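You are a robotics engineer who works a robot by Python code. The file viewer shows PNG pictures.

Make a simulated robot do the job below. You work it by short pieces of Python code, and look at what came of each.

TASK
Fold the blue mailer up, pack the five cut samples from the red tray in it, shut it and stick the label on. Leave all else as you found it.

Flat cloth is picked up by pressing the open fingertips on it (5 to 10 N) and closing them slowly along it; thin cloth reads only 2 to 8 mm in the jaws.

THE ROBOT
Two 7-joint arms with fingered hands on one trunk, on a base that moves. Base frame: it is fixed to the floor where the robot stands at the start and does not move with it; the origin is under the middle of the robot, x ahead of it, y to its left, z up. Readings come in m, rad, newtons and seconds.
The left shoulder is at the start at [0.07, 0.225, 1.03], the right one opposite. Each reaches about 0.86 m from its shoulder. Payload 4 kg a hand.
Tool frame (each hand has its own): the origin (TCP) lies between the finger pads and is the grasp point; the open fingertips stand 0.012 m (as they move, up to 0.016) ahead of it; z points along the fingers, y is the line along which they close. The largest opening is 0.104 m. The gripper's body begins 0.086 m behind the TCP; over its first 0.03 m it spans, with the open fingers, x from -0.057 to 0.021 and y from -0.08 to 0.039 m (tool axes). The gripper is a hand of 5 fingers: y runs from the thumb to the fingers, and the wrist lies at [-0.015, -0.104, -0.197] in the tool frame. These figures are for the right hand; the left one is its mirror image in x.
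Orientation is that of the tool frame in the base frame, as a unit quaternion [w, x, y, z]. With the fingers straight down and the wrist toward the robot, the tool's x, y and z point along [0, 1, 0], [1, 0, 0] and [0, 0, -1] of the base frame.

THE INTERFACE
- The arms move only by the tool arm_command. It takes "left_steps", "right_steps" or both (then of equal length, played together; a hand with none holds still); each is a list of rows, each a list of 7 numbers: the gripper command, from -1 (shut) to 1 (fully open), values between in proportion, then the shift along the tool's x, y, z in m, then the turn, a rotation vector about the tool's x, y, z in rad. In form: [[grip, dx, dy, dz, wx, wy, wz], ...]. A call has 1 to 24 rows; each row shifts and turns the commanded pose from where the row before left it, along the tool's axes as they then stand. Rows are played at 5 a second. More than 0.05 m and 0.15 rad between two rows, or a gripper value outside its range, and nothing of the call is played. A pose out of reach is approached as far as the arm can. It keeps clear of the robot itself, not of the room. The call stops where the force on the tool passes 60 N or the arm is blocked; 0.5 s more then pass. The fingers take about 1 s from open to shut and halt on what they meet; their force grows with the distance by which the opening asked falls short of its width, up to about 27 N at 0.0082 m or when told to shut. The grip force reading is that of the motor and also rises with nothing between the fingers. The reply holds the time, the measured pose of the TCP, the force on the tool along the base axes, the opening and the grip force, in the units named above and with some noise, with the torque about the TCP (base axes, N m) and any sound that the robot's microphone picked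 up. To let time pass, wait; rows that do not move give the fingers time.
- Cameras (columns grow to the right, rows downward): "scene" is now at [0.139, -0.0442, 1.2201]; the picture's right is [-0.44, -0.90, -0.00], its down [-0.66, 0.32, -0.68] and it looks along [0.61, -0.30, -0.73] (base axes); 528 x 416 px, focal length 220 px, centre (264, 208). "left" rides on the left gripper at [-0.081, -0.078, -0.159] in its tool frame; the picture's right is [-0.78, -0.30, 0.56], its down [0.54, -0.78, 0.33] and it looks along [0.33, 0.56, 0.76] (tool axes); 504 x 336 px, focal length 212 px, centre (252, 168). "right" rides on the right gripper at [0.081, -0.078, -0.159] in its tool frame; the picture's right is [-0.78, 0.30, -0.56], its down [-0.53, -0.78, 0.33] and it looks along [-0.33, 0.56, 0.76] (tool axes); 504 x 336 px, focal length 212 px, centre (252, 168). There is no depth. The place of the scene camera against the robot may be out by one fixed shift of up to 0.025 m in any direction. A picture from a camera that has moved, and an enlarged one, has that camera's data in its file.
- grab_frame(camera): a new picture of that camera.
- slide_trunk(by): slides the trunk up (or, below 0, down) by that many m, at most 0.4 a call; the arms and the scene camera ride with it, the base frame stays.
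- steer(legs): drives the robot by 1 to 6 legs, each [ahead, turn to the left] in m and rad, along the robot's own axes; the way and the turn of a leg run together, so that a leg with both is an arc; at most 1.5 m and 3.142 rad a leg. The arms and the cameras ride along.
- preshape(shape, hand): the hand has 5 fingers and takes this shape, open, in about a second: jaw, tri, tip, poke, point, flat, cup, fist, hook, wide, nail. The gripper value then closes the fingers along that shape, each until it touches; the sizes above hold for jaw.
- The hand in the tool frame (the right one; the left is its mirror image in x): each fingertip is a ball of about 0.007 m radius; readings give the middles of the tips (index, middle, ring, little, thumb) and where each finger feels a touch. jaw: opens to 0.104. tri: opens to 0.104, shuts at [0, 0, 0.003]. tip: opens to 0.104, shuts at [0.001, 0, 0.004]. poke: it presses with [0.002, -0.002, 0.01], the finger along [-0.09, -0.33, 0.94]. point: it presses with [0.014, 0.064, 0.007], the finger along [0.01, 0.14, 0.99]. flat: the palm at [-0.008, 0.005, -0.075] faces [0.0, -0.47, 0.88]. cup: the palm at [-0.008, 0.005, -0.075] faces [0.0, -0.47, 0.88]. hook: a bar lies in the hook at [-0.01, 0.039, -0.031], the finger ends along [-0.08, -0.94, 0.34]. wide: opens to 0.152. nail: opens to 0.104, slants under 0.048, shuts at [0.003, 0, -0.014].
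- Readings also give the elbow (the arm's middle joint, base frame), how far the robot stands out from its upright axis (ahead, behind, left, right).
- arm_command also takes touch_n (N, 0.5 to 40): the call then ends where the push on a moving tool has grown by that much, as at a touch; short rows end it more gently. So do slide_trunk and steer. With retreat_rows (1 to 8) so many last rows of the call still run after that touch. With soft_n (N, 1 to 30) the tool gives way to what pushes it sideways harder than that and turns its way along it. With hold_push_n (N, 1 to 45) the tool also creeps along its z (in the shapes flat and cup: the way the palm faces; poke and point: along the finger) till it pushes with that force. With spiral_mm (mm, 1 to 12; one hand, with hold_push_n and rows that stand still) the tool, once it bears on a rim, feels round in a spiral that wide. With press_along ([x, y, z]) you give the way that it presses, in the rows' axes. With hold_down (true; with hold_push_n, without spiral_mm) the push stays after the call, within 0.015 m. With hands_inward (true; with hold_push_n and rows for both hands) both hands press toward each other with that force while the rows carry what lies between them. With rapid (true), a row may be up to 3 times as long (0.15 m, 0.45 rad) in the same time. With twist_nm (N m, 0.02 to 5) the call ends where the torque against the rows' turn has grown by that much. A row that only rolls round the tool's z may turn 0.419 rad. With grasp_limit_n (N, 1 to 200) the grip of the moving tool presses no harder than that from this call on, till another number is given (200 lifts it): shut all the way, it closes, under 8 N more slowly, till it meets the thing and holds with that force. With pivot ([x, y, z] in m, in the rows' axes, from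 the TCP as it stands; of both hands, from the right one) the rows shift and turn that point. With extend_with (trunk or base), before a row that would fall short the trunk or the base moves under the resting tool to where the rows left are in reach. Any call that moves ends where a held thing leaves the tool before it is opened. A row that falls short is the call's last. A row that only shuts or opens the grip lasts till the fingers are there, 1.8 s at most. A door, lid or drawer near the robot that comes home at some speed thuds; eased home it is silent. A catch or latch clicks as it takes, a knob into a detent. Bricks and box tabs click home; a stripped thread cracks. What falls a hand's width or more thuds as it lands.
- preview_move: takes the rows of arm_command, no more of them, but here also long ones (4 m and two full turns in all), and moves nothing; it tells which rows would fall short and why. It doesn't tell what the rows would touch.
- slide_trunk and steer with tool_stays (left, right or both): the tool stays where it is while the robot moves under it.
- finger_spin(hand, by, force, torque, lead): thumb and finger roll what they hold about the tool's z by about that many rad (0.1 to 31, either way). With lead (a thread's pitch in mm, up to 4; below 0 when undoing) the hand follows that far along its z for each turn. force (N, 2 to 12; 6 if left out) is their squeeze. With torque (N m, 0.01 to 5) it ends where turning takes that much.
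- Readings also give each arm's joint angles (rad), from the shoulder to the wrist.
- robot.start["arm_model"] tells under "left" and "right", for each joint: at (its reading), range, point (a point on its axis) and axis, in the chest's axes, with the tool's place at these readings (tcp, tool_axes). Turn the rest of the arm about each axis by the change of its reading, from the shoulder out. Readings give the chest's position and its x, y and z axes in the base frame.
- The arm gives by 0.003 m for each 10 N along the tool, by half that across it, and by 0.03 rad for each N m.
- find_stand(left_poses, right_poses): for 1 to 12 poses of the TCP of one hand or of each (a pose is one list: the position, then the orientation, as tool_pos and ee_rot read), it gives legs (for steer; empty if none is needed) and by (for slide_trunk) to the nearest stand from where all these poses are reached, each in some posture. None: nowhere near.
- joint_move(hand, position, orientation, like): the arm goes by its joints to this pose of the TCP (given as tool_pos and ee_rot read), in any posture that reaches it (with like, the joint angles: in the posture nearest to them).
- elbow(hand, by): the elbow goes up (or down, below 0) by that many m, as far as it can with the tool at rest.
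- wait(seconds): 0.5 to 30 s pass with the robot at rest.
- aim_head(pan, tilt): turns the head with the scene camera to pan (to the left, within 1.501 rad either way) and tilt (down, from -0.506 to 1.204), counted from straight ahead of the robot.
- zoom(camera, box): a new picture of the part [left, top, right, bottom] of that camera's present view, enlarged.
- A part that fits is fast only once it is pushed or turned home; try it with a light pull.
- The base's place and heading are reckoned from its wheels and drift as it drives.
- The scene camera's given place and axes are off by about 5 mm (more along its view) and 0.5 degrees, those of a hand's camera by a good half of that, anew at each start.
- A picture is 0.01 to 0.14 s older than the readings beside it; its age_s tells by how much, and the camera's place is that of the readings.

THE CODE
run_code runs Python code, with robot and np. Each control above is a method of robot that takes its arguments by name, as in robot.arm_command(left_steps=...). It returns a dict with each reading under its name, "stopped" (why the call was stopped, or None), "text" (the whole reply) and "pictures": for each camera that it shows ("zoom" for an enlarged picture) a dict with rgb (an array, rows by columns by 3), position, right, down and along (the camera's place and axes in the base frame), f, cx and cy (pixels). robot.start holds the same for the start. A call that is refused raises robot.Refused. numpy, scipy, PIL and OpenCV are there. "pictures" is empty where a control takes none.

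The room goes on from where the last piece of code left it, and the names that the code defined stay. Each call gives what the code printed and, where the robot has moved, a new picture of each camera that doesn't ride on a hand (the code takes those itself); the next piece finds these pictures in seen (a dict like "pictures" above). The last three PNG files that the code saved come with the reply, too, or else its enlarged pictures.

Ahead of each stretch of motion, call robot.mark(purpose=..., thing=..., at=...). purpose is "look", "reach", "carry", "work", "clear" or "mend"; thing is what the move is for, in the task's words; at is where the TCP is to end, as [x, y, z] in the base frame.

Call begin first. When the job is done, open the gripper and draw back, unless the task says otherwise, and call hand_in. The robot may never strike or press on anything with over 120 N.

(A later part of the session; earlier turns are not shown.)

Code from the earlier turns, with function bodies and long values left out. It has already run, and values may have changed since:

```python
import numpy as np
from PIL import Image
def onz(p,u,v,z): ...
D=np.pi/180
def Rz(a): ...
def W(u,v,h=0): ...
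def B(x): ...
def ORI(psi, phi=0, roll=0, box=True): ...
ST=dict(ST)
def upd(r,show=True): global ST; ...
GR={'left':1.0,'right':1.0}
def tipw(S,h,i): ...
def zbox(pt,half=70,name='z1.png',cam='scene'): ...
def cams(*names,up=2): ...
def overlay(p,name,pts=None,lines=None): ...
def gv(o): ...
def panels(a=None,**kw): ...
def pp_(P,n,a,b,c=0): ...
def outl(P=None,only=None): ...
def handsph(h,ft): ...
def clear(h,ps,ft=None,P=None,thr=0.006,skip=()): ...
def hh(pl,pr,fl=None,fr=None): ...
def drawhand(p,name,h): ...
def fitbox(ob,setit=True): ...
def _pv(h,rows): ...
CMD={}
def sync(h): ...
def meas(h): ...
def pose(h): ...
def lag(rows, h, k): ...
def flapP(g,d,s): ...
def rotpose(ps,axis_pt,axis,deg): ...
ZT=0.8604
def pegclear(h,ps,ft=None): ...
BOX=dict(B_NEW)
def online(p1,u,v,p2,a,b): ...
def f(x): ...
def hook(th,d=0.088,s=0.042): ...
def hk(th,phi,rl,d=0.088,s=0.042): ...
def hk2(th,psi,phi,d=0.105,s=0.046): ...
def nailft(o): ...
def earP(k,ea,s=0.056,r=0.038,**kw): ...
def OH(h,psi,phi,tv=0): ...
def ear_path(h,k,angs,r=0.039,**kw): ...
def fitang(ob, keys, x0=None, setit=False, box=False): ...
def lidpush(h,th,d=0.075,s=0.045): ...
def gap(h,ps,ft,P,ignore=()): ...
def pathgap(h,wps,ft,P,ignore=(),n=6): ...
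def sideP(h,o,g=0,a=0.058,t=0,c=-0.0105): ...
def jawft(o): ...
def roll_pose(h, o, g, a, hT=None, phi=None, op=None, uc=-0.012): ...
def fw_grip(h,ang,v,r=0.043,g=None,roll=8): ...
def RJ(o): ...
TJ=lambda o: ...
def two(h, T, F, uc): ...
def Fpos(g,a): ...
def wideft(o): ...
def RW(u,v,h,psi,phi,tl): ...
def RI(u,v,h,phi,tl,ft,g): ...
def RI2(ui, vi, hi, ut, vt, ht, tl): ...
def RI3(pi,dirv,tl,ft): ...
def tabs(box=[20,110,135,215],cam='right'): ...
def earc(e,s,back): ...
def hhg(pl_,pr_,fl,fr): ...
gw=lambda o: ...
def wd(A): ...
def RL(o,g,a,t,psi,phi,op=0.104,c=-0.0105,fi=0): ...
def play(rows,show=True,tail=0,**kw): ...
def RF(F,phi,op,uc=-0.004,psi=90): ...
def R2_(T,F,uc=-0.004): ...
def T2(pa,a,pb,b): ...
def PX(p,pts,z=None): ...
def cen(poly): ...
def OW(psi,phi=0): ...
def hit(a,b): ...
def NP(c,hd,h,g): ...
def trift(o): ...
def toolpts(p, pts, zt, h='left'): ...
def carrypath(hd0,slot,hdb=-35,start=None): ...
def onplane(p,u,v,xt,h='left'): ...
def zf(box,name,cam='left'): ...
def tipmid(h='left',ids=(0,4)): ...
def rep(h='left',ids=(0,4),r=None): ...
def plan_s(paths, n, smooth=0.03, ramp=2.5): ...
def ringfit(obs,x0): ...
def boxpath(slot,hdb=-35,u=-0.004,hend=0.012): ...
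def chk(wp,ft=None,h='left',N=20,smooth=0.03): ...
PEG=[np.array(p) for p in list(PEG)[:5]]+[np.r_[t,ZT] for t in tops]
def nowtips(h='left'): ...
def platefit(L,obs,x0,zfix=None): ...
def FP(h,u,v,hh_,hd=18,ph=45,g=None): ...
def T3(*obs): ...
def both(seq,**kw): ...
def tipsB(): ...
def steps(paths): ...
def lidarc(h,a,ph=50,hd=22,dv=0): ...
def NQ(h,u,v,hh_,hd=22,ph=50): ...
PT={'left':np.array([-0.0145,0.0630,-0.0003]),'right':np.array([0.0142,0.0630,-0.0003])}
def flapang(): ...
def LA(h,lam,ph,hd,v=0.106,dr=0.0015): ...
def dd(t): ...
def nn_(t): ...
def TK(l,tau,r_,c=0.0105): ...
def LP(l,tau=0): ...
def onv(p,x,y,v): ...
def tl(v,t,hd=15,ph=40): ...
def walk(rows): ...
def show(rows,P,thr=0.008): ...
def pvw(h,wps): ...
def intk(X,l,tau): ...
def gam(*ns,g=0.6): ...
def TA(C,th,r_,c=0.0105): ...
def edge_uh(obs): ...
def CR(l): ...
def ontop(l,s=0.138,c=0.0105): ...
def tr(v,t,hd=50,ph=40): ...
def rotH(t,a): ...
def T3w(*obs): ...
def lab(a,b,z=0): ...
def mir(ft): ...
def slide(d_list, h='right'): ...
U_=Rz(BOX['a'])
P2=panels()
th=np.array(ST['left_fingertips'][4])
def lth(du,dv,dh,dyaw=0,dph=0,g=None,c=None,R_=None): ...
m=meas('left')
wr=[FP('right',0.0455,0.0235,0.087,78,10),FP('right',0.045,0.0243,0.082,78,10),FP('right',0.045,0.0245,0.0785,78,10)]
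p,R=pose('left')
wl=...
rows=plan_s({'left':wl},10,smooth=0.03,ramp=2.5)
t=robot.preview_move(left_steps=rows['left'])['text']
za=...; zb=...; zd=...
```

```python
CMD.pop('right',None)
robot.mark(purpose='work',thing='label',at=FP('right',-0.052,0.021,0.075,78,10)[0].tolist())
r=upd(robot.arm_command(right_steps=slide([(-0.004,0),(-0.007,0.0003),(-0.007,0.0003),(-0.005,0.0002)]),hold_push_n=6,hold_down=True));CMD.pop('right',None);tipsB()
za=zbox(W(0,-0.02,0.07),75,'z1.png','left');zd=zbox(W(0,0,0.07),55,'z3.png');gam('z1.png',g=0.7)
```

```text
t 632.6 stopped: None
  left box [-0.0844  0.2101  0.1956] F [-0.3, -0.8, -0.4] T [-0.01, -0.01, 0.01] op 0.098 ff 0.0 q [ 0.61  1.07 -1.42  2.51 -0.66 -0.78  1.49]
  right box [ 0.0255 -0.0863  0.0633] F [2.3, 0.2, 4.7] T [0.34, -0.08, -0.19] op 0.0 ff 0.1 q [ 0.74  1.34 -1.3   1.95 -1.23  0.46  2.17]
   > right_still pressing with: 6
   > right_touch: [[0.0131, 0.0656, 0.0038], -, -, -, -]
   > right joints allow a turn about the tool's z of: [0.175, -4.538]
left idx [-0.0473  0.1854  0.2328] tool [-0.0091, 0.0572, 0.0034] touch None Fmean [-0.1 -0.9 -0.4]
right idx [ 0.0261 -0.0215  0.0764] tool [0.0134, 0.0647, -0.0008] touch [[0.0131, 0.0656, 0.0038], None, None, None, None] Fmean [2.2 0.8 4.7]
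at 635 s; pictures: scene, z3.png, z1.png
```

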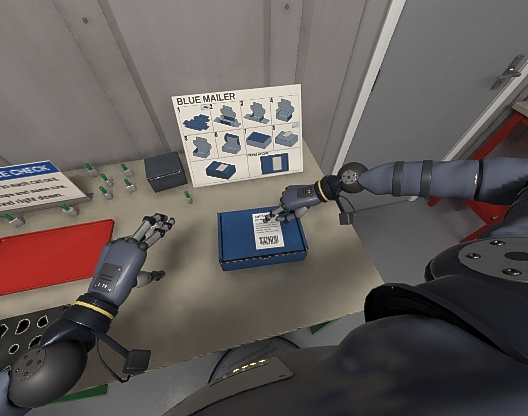

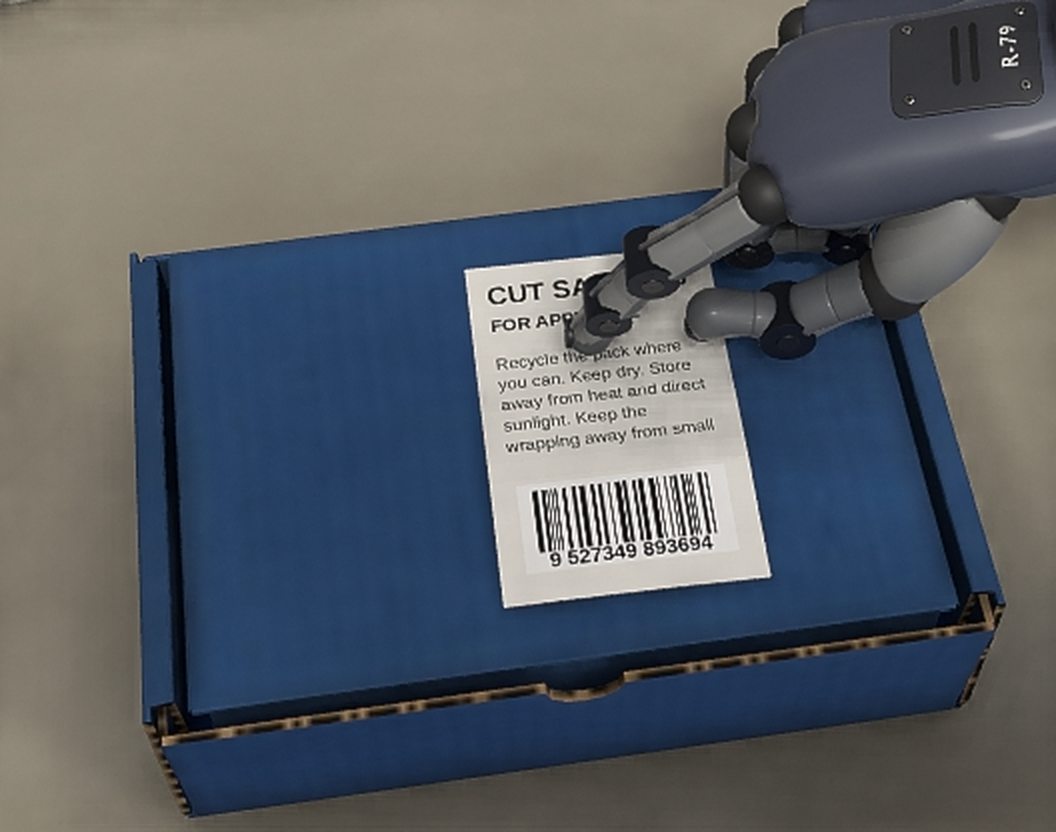

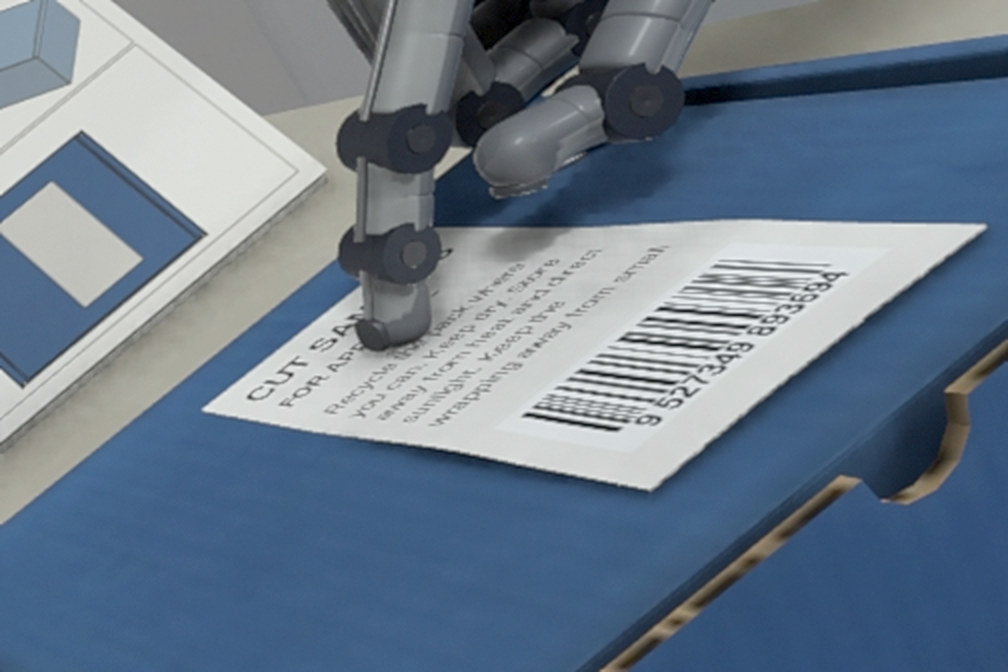

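```python
def slide(d_list,h='right'):
    p,R=pose(h);out=[]
    for du,dv in d_list:out.append([GR[h]]+list(map(float,R.T@(U_@np.array([du,dv,du*0.04]))))+[0,0,0])
    return out
r=upd(robot.arm_command(right_steps=slide([(-0.005,0)]+[(-0.0075,0.0002)]*9+[(-0.004,0)]),hold_push_n=6,hold_down=True));CMD.pop('right',None);tipsB()
za=zbox(W(0,-0.02,0.07),80,'z1.png','left');zd=zbox(W(0,0,0.07),55,'z3.png');zb=zf([170,90,350,230],'z2.png','right');gam('z1.png','z2.png',g=0.7)
```

```text
t 640.8 stopped: None
  left box [-0.0844  0.2108  0.1954] F [-0.3, 0.4, -1.1] T [-0.01, -0.03, -0.01] op 0.098 ff 0.1 q [ 0.61  1.07 -1.42  2.5  -0.66 -0.78  1.49]
  right box [-0.0517 -0.0804  0.061 ] F [3.8, -1.6, 8.2] T [0.45, -0.11, -0.25] op 0.0959 ff 0.0 q [ 0.66  1.45 -1.39  2.18 -1.51  0.28  2.4 ]
   > right_still pressing with: 6
   > right_touch: [[0.0122, 0.0618, 0.004], -, -, -, -]
   > right joints allow a turn about the tool's z of: [0.0, -4.363]
left idx [-0.0474  0.1861  0.2326] tool [-0.0091, 0.0572, 0.0034] touch None Fmean [-0.4  0.3 -1.1]
right idx [-0.0508 -0.0175  0.0734] tool [0.0128, 0.0628, -0.0005] touch [[0.0122, 0.0618, 0.004], None, None, None, None] Fmean [ 4.1 -0.5  8.2]
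at 644 s; pictures: scene, z3.png, z1.png, z2.png
```

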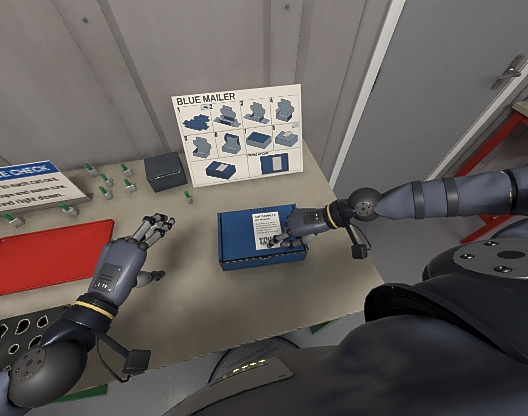

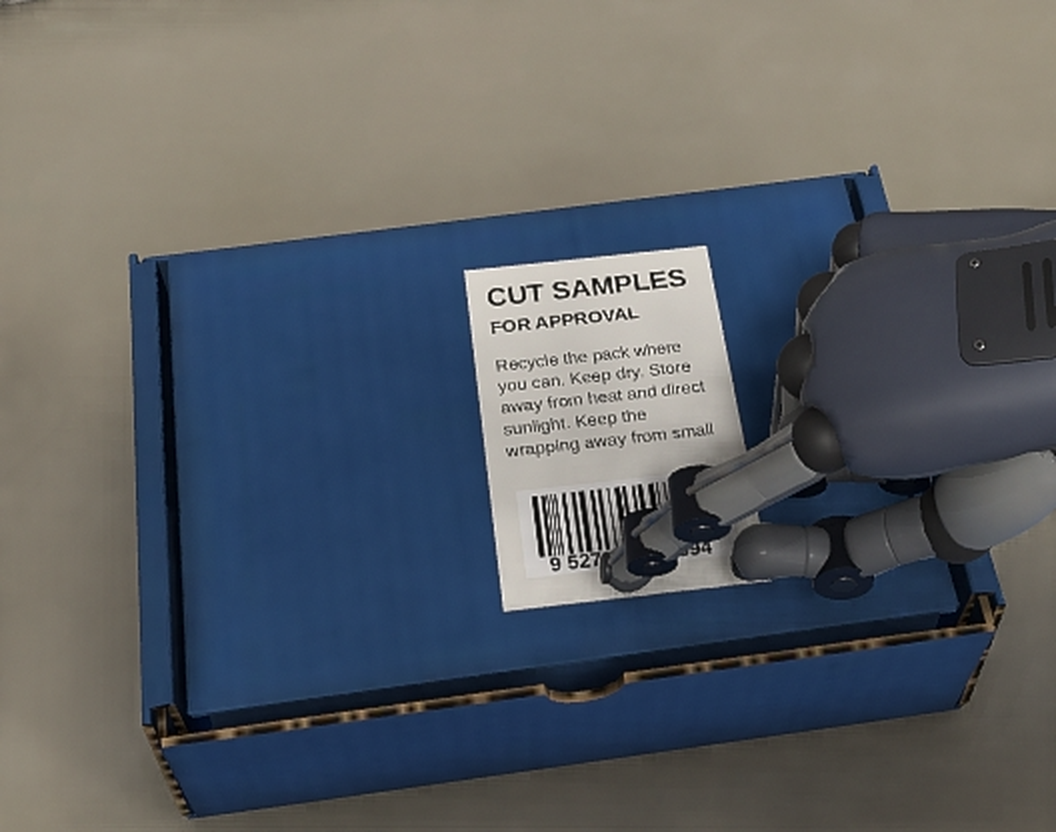

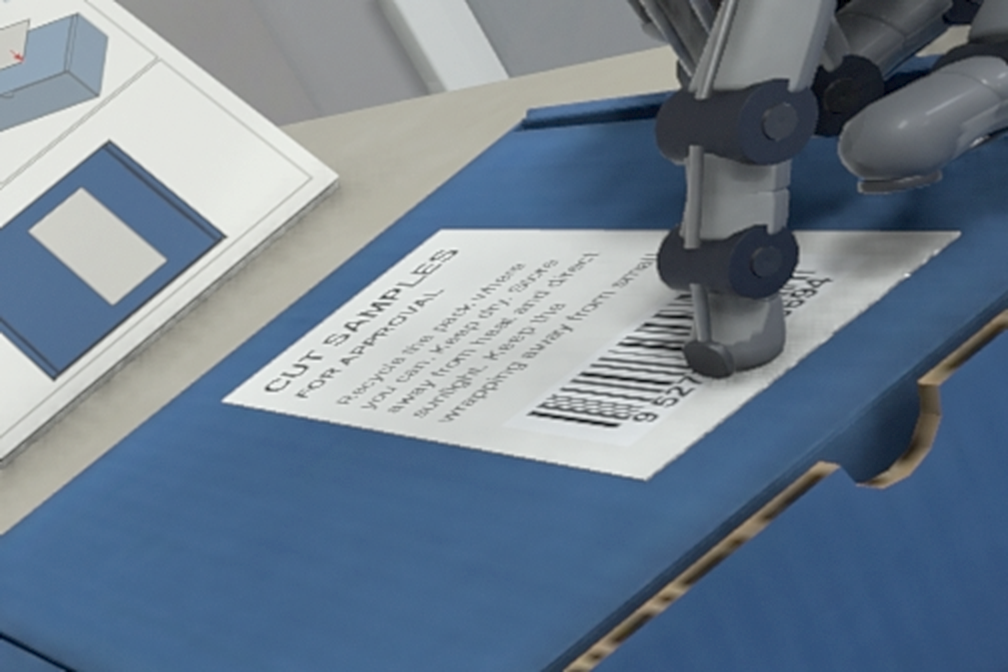

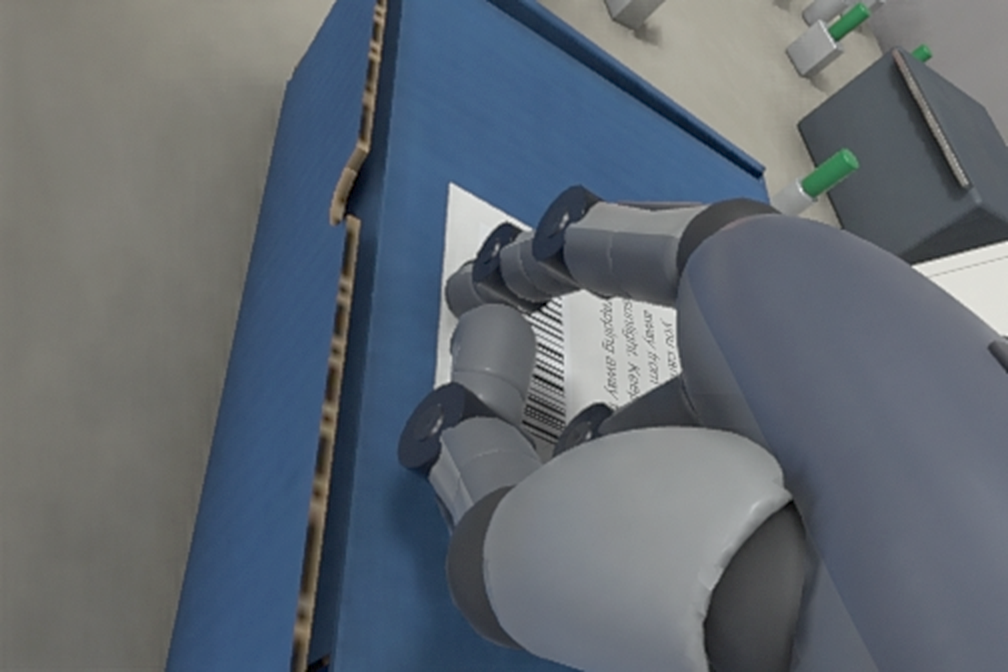

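```python
t0=B(pose('right')[0]+pose('right')[1]@PT['right']);print(t0.round(4))
pts=np.array([t0[:2],(-0.050,0.008),(0.047,0.004),(0.045,-0.053),(-0.052,-0.049),(-0.051,-0.032)])
s=np.r_[0,np.cumsum(np.linalg.norm(np.diff(pts,axis=0),axis=1))];ns=(3,7,4,7,2)
q=[pts[0]]
for i,n in enumerate(ns):q+=[pts[i]+(pts[i+1]-pts[i])*(k+1)/n for k in range(n)]
dl=np.diff(np.array(q),axis=0);rs=slide([tuple(d) for d in dl])
t=robot.preview_move(right_steps=rs)['text'];print(t[:250].split('\n')[0])
if t.startswith('every'):
    robot.mark(purpose='work',thing='label',at=FP('right',-0.051,0.032,0.074,78,10)[0].tolist())
    r=upd(robot.arm_command(right_steps=rs,hold_push_n=5));CMD.pop('right',None);tipsB()
    za=zbox(W(0,-0.02,0.07),80,'z1.png','left');zd=zbox(W(0,0,0.07),55,'z3.png');gam('z1.png',g=0.7)
```

```text
[-0.0549 -0.0206  0.0697]
every row is in reach
t 652.5 stopped: None
  left box [-0.085   0.2104  0.1955] F [-0.3, 0.9, -1.0] T [0.01, 0.01, 0.0] op 0.098 ff 0.1 q [ 0.61  1.07 -1.42  2.51 -0.66 -0.78  1.49]
  right box [-0.0476 -0.0932  0.0664] F [3.3, -3.6, 12.6] T [0.78, -0.19, -0.21] op 0.0959 ff 0.0 q [ 0.56  1.49 -1.28  2.17 -1.32  0.29  2.21]
   > right_touch: [[0.0157, 0.0565, 0.009], -, -, -, -]
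   > right joints allow a turn about the tool's z of: [0.0, -4.363]
left idx [-0.048   0.1856  0.2327] tool [-0.0091, 0.0572, 0.0034] touch None Fmean [-0.5  0.8 -1. ]
right idx [-0.0502 -0.0392  0.0743] tool [0.0144, 0.0527, 0.0027] touch [[0.0157, 0.0565, 0.009], None, None, None, None] Fmean [ 4.1 -2.6 12.6]
at 655 s; pictures: scene, z3.png, z1.png
```

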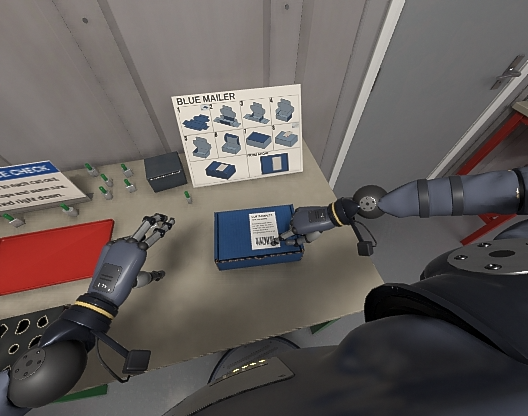

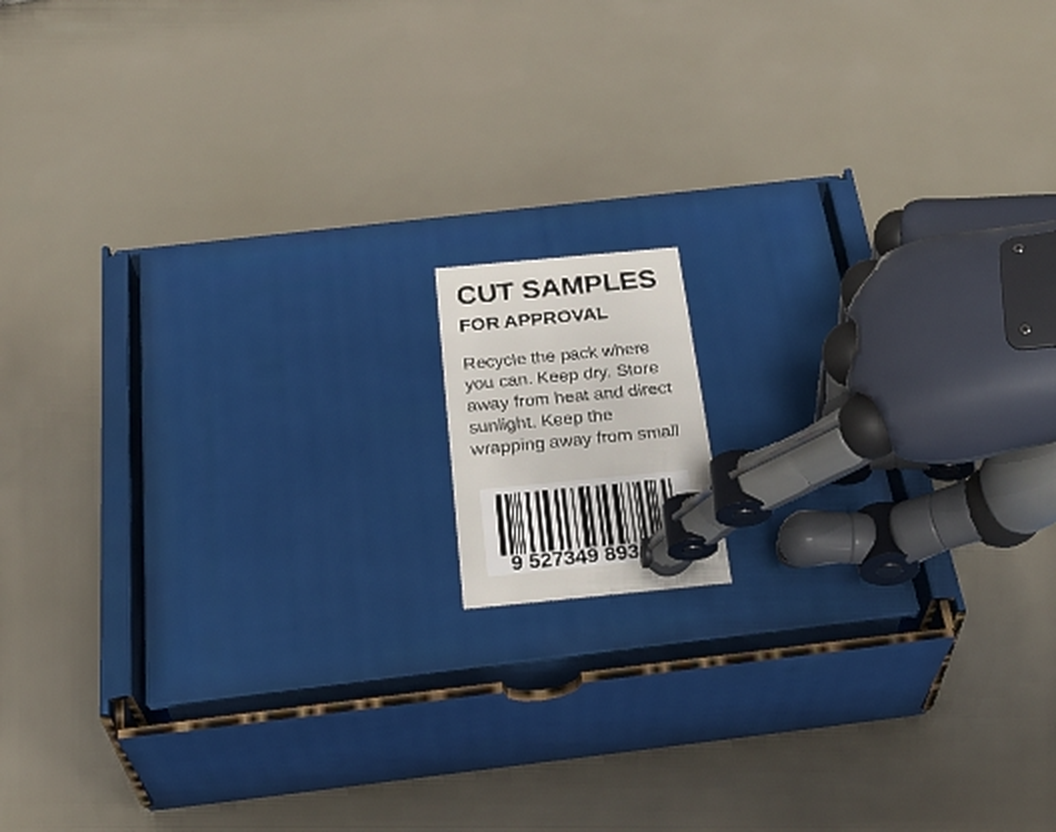

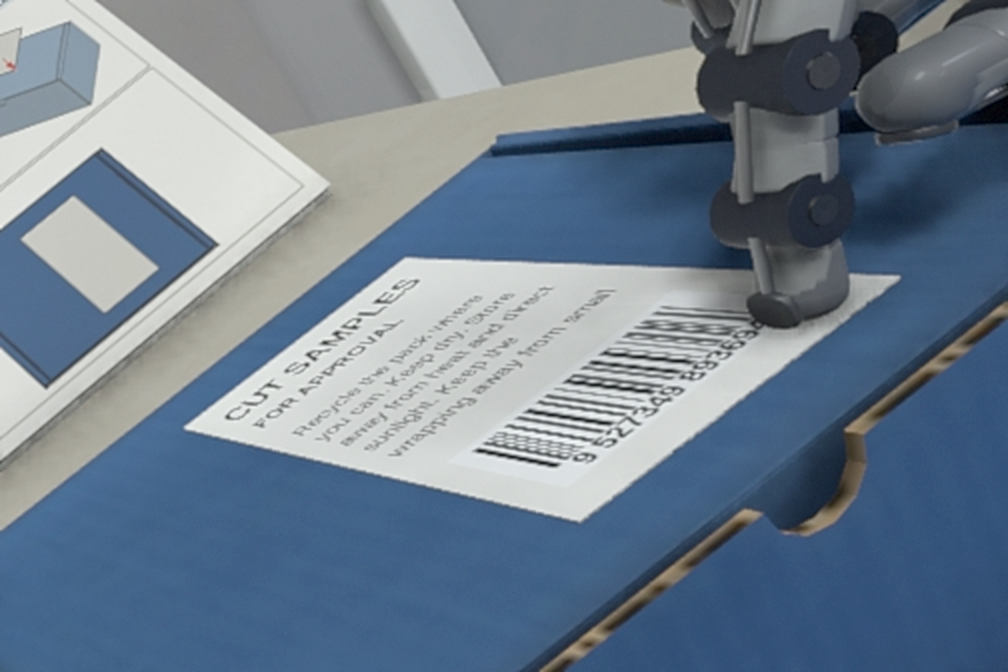

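```python
p,R=pose('right')
wr=[(p+[0,0,0.03],R),FP('right',-0.050,0.10,0.16,65,20),FP('right',-0.045,0.19,0.20,45,35)]
rows=plan_s({'right':wr},11,smooth=0.02,ramp=2.5)
t=robot.preview_move(right_steps=rows['right'])['text'];print(t[:250].split('\n')[0])
for b in walk(rows)['right']:print(B(b[0]+b[1]@PT['right']).round(3),gap('right',b,ST['right_fingertips'],P2))
if t.startswith('every'):
    robot.mark(purpose='clear',thing='blue mailer',at=wr[-1][0].tolist())
    r=play(rows);tipsB()
    za=zbox(W(0,0.01,0.05),120,'z1.png','left');zd=zbox(W(0,0,0.07),55,'z3.png');zb=zbox(W(0,0.01,0.05),120,'z2.png','right');gam('z1.png','z2.png',g=0.7)
```

```text
every row is in reach
[-0.05  -0.031  0.078] (-6, 'lid/idx')
[-0.05  -0.033  0.095] (11, 'lid/idx')
[-0.05  -0.051  0.119] (35, 'lid/idx')
[-0.05  -0.073  0.138] (53, 'sR/idx')
[-0.05  -0.096  0.156] (64, 'sR/idx')
[-0.049 -0.116  0.167] (75, 'sR/idx')
[-0.047 -0.135  0.176] (86, 'sR/idx')
[-0.046 -0.154  0.185] (100, 'sR/idx')
[-0.045 -0.174  0.193] (117, 'sR/idx')
[-0.045 -0.186  0.198] (127, 'sR/idx')
[-0.045 -0.19   0.2  ] (130, 'sR/idx')
t 660.7 stopped: None
  left box [-0.0846  0.2107  0.1955] F [0.4, -0.8, 0.4] T [0.02, 0.0, 0.02] op 0.098 ff 0.1 q [ 0.61  1.07 -1.42  2.51 -0.66 -0.78  1.49]
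  right box [-0.0724 -0.2374  0.1627] F [0.3, 0.6, -0.3] T [0.03, 0.01, -0.01] op 0.0001 ff 0.0 q [ 1.49  2.28 -2.23  2.23  0.02  0.49  0.89]
   > right joints allow a turn about the tool's z of: [0.873, -3.142]
left idx [-0.0475  0.186   0.2327] tool [-0.0091, 0.0572, 0.0034] touch None Fmean [ 0.6 -0.7  0.4]
right idx [-0.0467 -0.1913  0.1979] tool [0.0141, 0.0618, 0.0002] touch None Fmean [ 0.1  0.7 -0.3]
at 664 s; pictures: scene, z3.png, z1.png, z2.png
```

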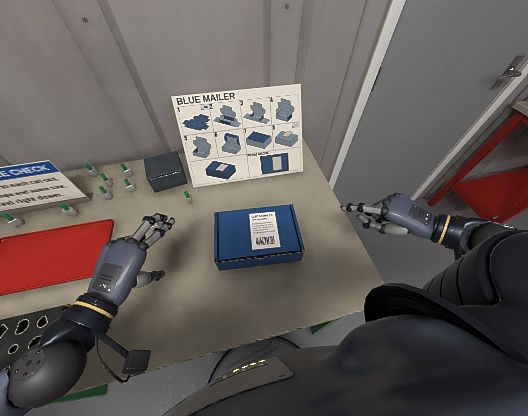

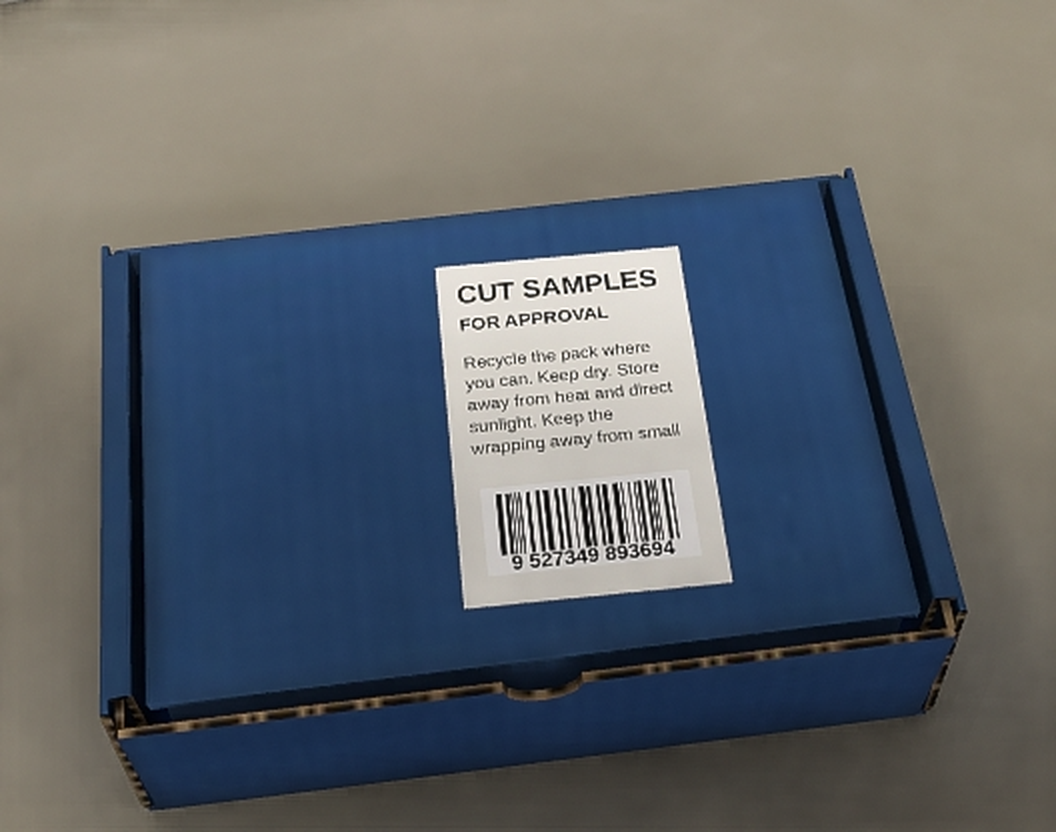

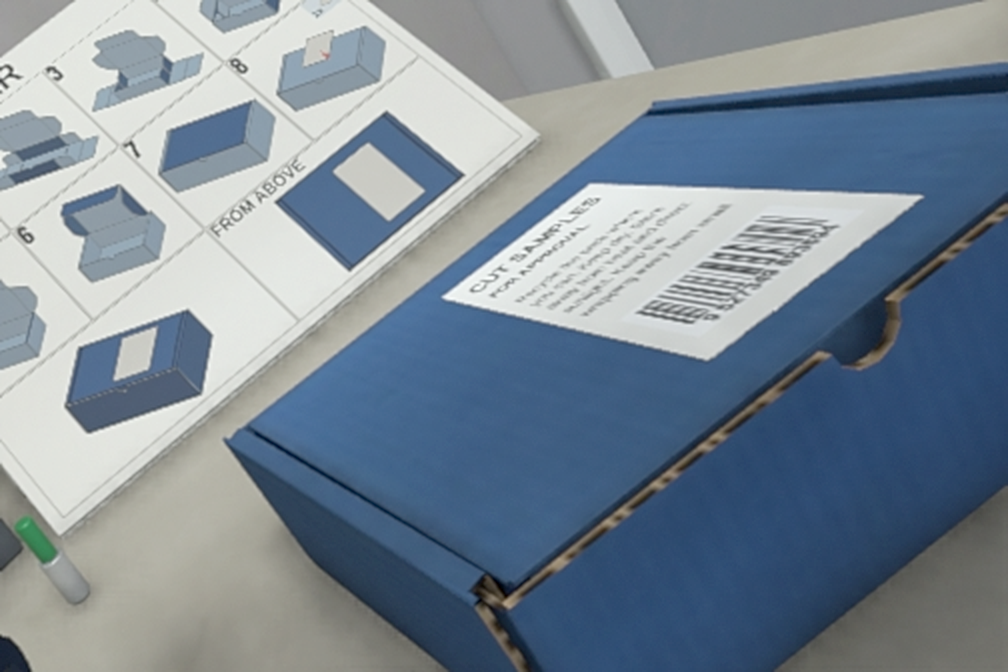

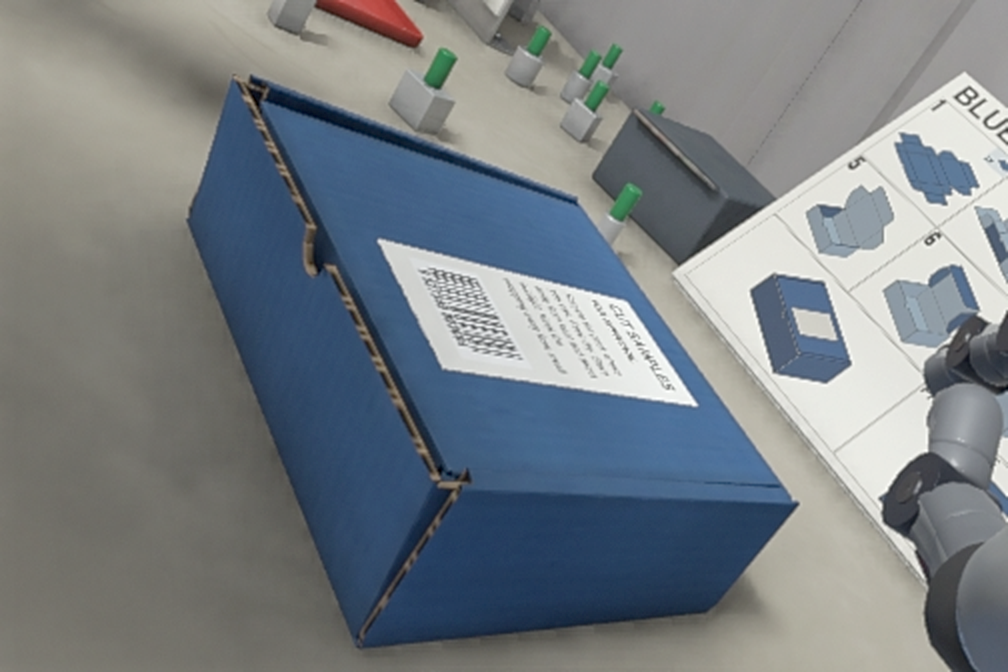

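```python
def xy(px,h):return onz(zd,px[0]/2,px[1]/2,BOX['o'][2]+h)[:2]
bc=np.array([xy(q,0.074) for q in((103,247),(851,170),(966,610),(101,714))])
lc=np.array([xy(q,h) for q,h in(((436,268),0.072),((678,246),0.072),((733,582),0.068),((464,608),0.068))])
def frame(c):
    u=(c[0]+c[1]-c[2]-c[3]);v=(c[0]+c[3]-c[1]-c[2]);return c.mean(0),(np.arctan2(u[1],u[0])+np.arctan2(v[1],v[0])-np.pi/2)/2
(cb,ab),(cl,al)=frame(bc),frame(lc)
print('box',cb.round(3),round(ab/D,1),'label offset',(Rz(-ab)[:2,:2]@(cl-cb)).round(4),'turn',round((al-ab)/D,1))
print('lid front',T3((za,513,584),(zb,262,103)),'rim',T3((za,507,604),(zb,243,91)))
P0=cams('scene');s0=robot.start['pictures']['scene']
im=Image.fromarray(s0['rgb']);im.resize((im.width*2,im.height*2),Image.LANCZOS).save('start.png')
overlay(P0[0],'now.png',pts=[np.r_[q[:2],ZT+0.056] for q in PEG])
```

```text
box [ 0.59  -0.157] -16.8 label offset [-0.     -0.0203] turn -1.2
lid front (array([-0.0723,  0.1175,  0.0686]), array([0.0014, 0.0014])) rim (array([-0.0769,  0.1234,  0.0688]), array([0.0008, 0.0008]))
at 666 s; pictures: scene.png, start.png, now.png
```

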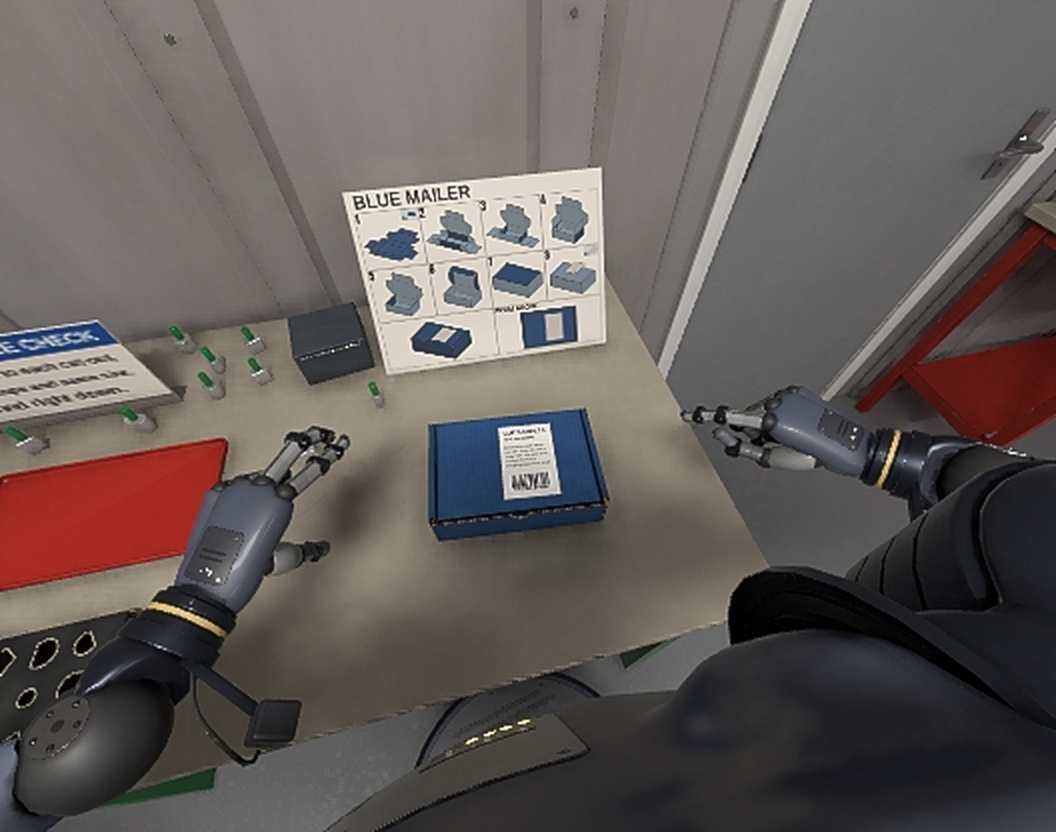

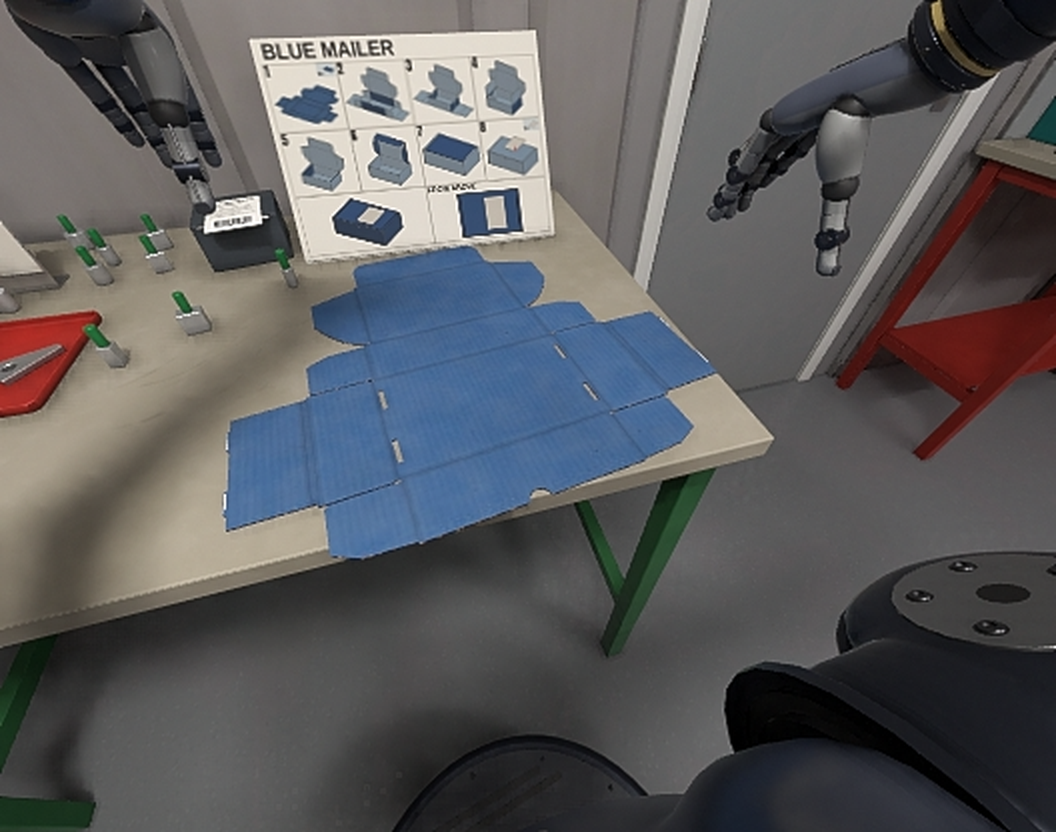

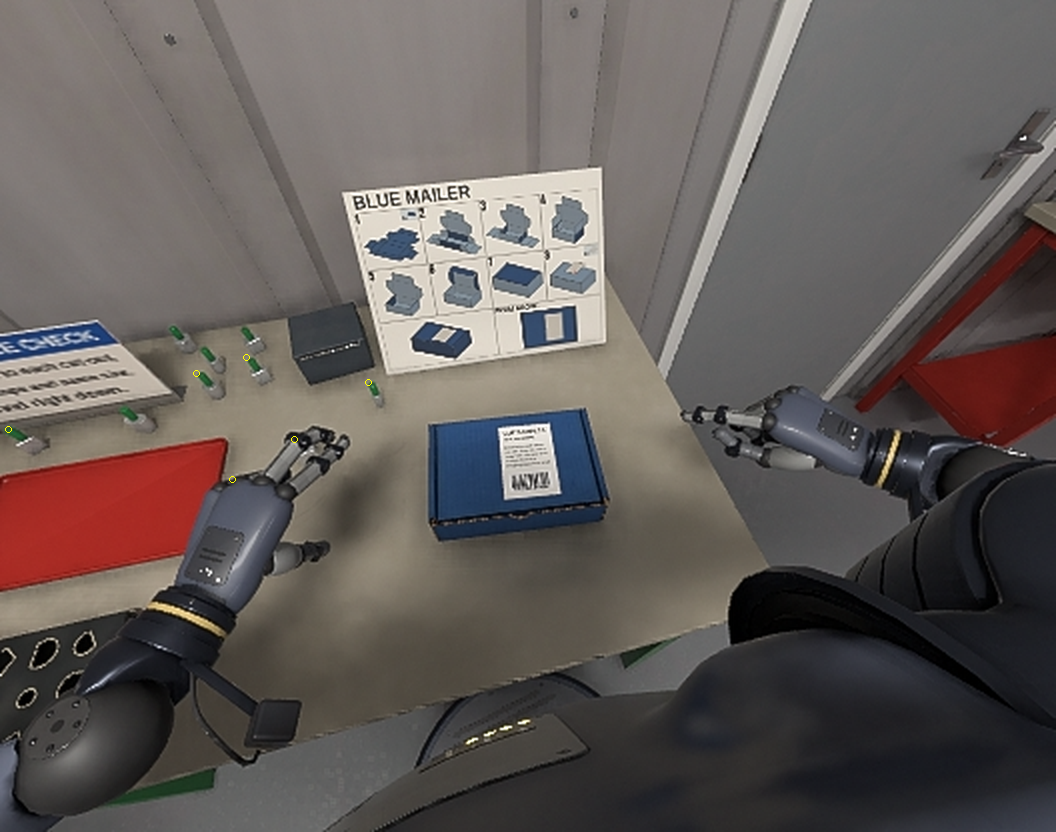

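```python
robot.mark(purpose='clear',thing='blue mailer',at=list(ST['right_tool_pos']))
r=upd(robot.preshape(shape='jaw',hand='right'));CMD.pop('right',None)
zd=zbox(W(0,0,0.07),55,'z3.png')
```

```text
t 667.7 stopped: None
  left box [-0.0846  0.2106  0.1954] F [-0.1, -0.3, 0.6] T [0.0, 0.02, -0.01] op 0.098 ff 0.1 q [ 0.61  1.07 -1.42  2.51 -0.66 -0.78  1.49]
  right box [-0.0722 -0.2372  0.1626] F [0.0, 0.3, -0.2] T [0.01, 0.02, 0.02] op 0.0932 ff 0.1 q [ 1.49  2.28 -2.23  2.23  0.02  0.49  0.89]
at 669 s; pictures: scene, z3.png
```

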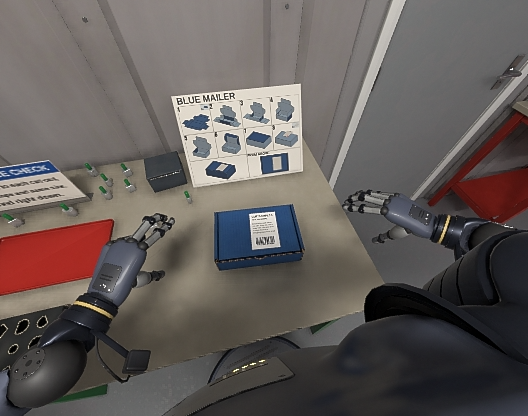

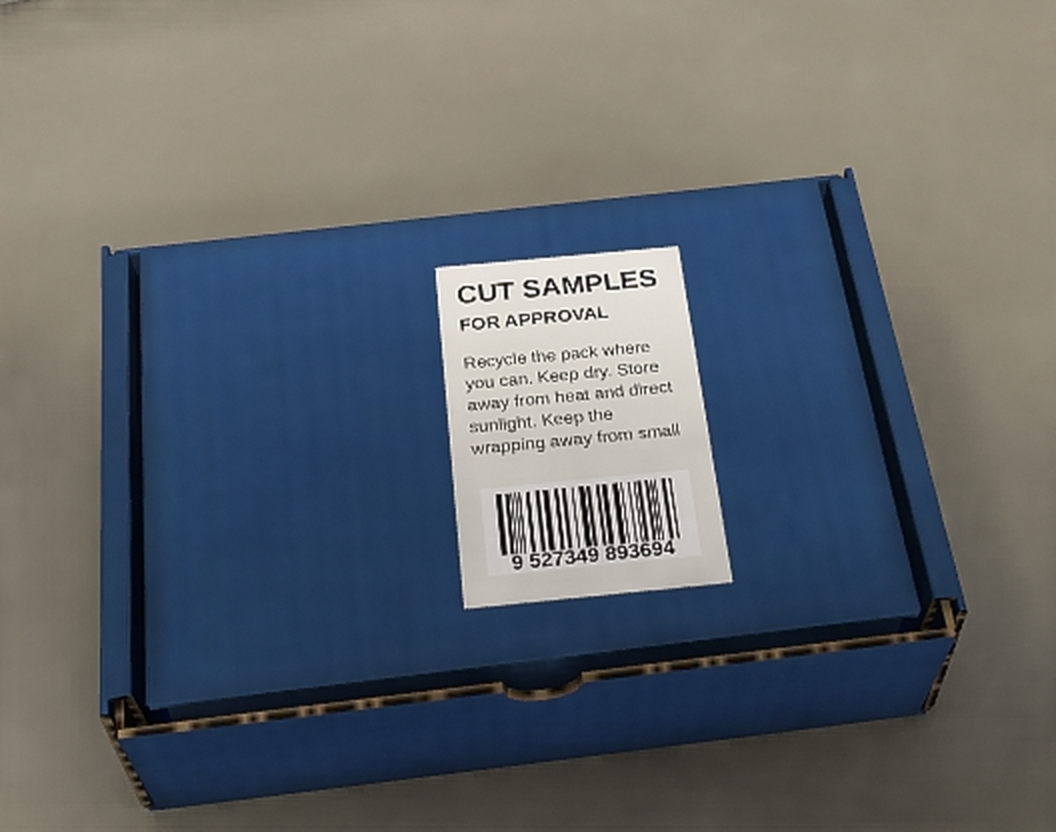

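Request:
hand_in()

```text
Handed in.
```

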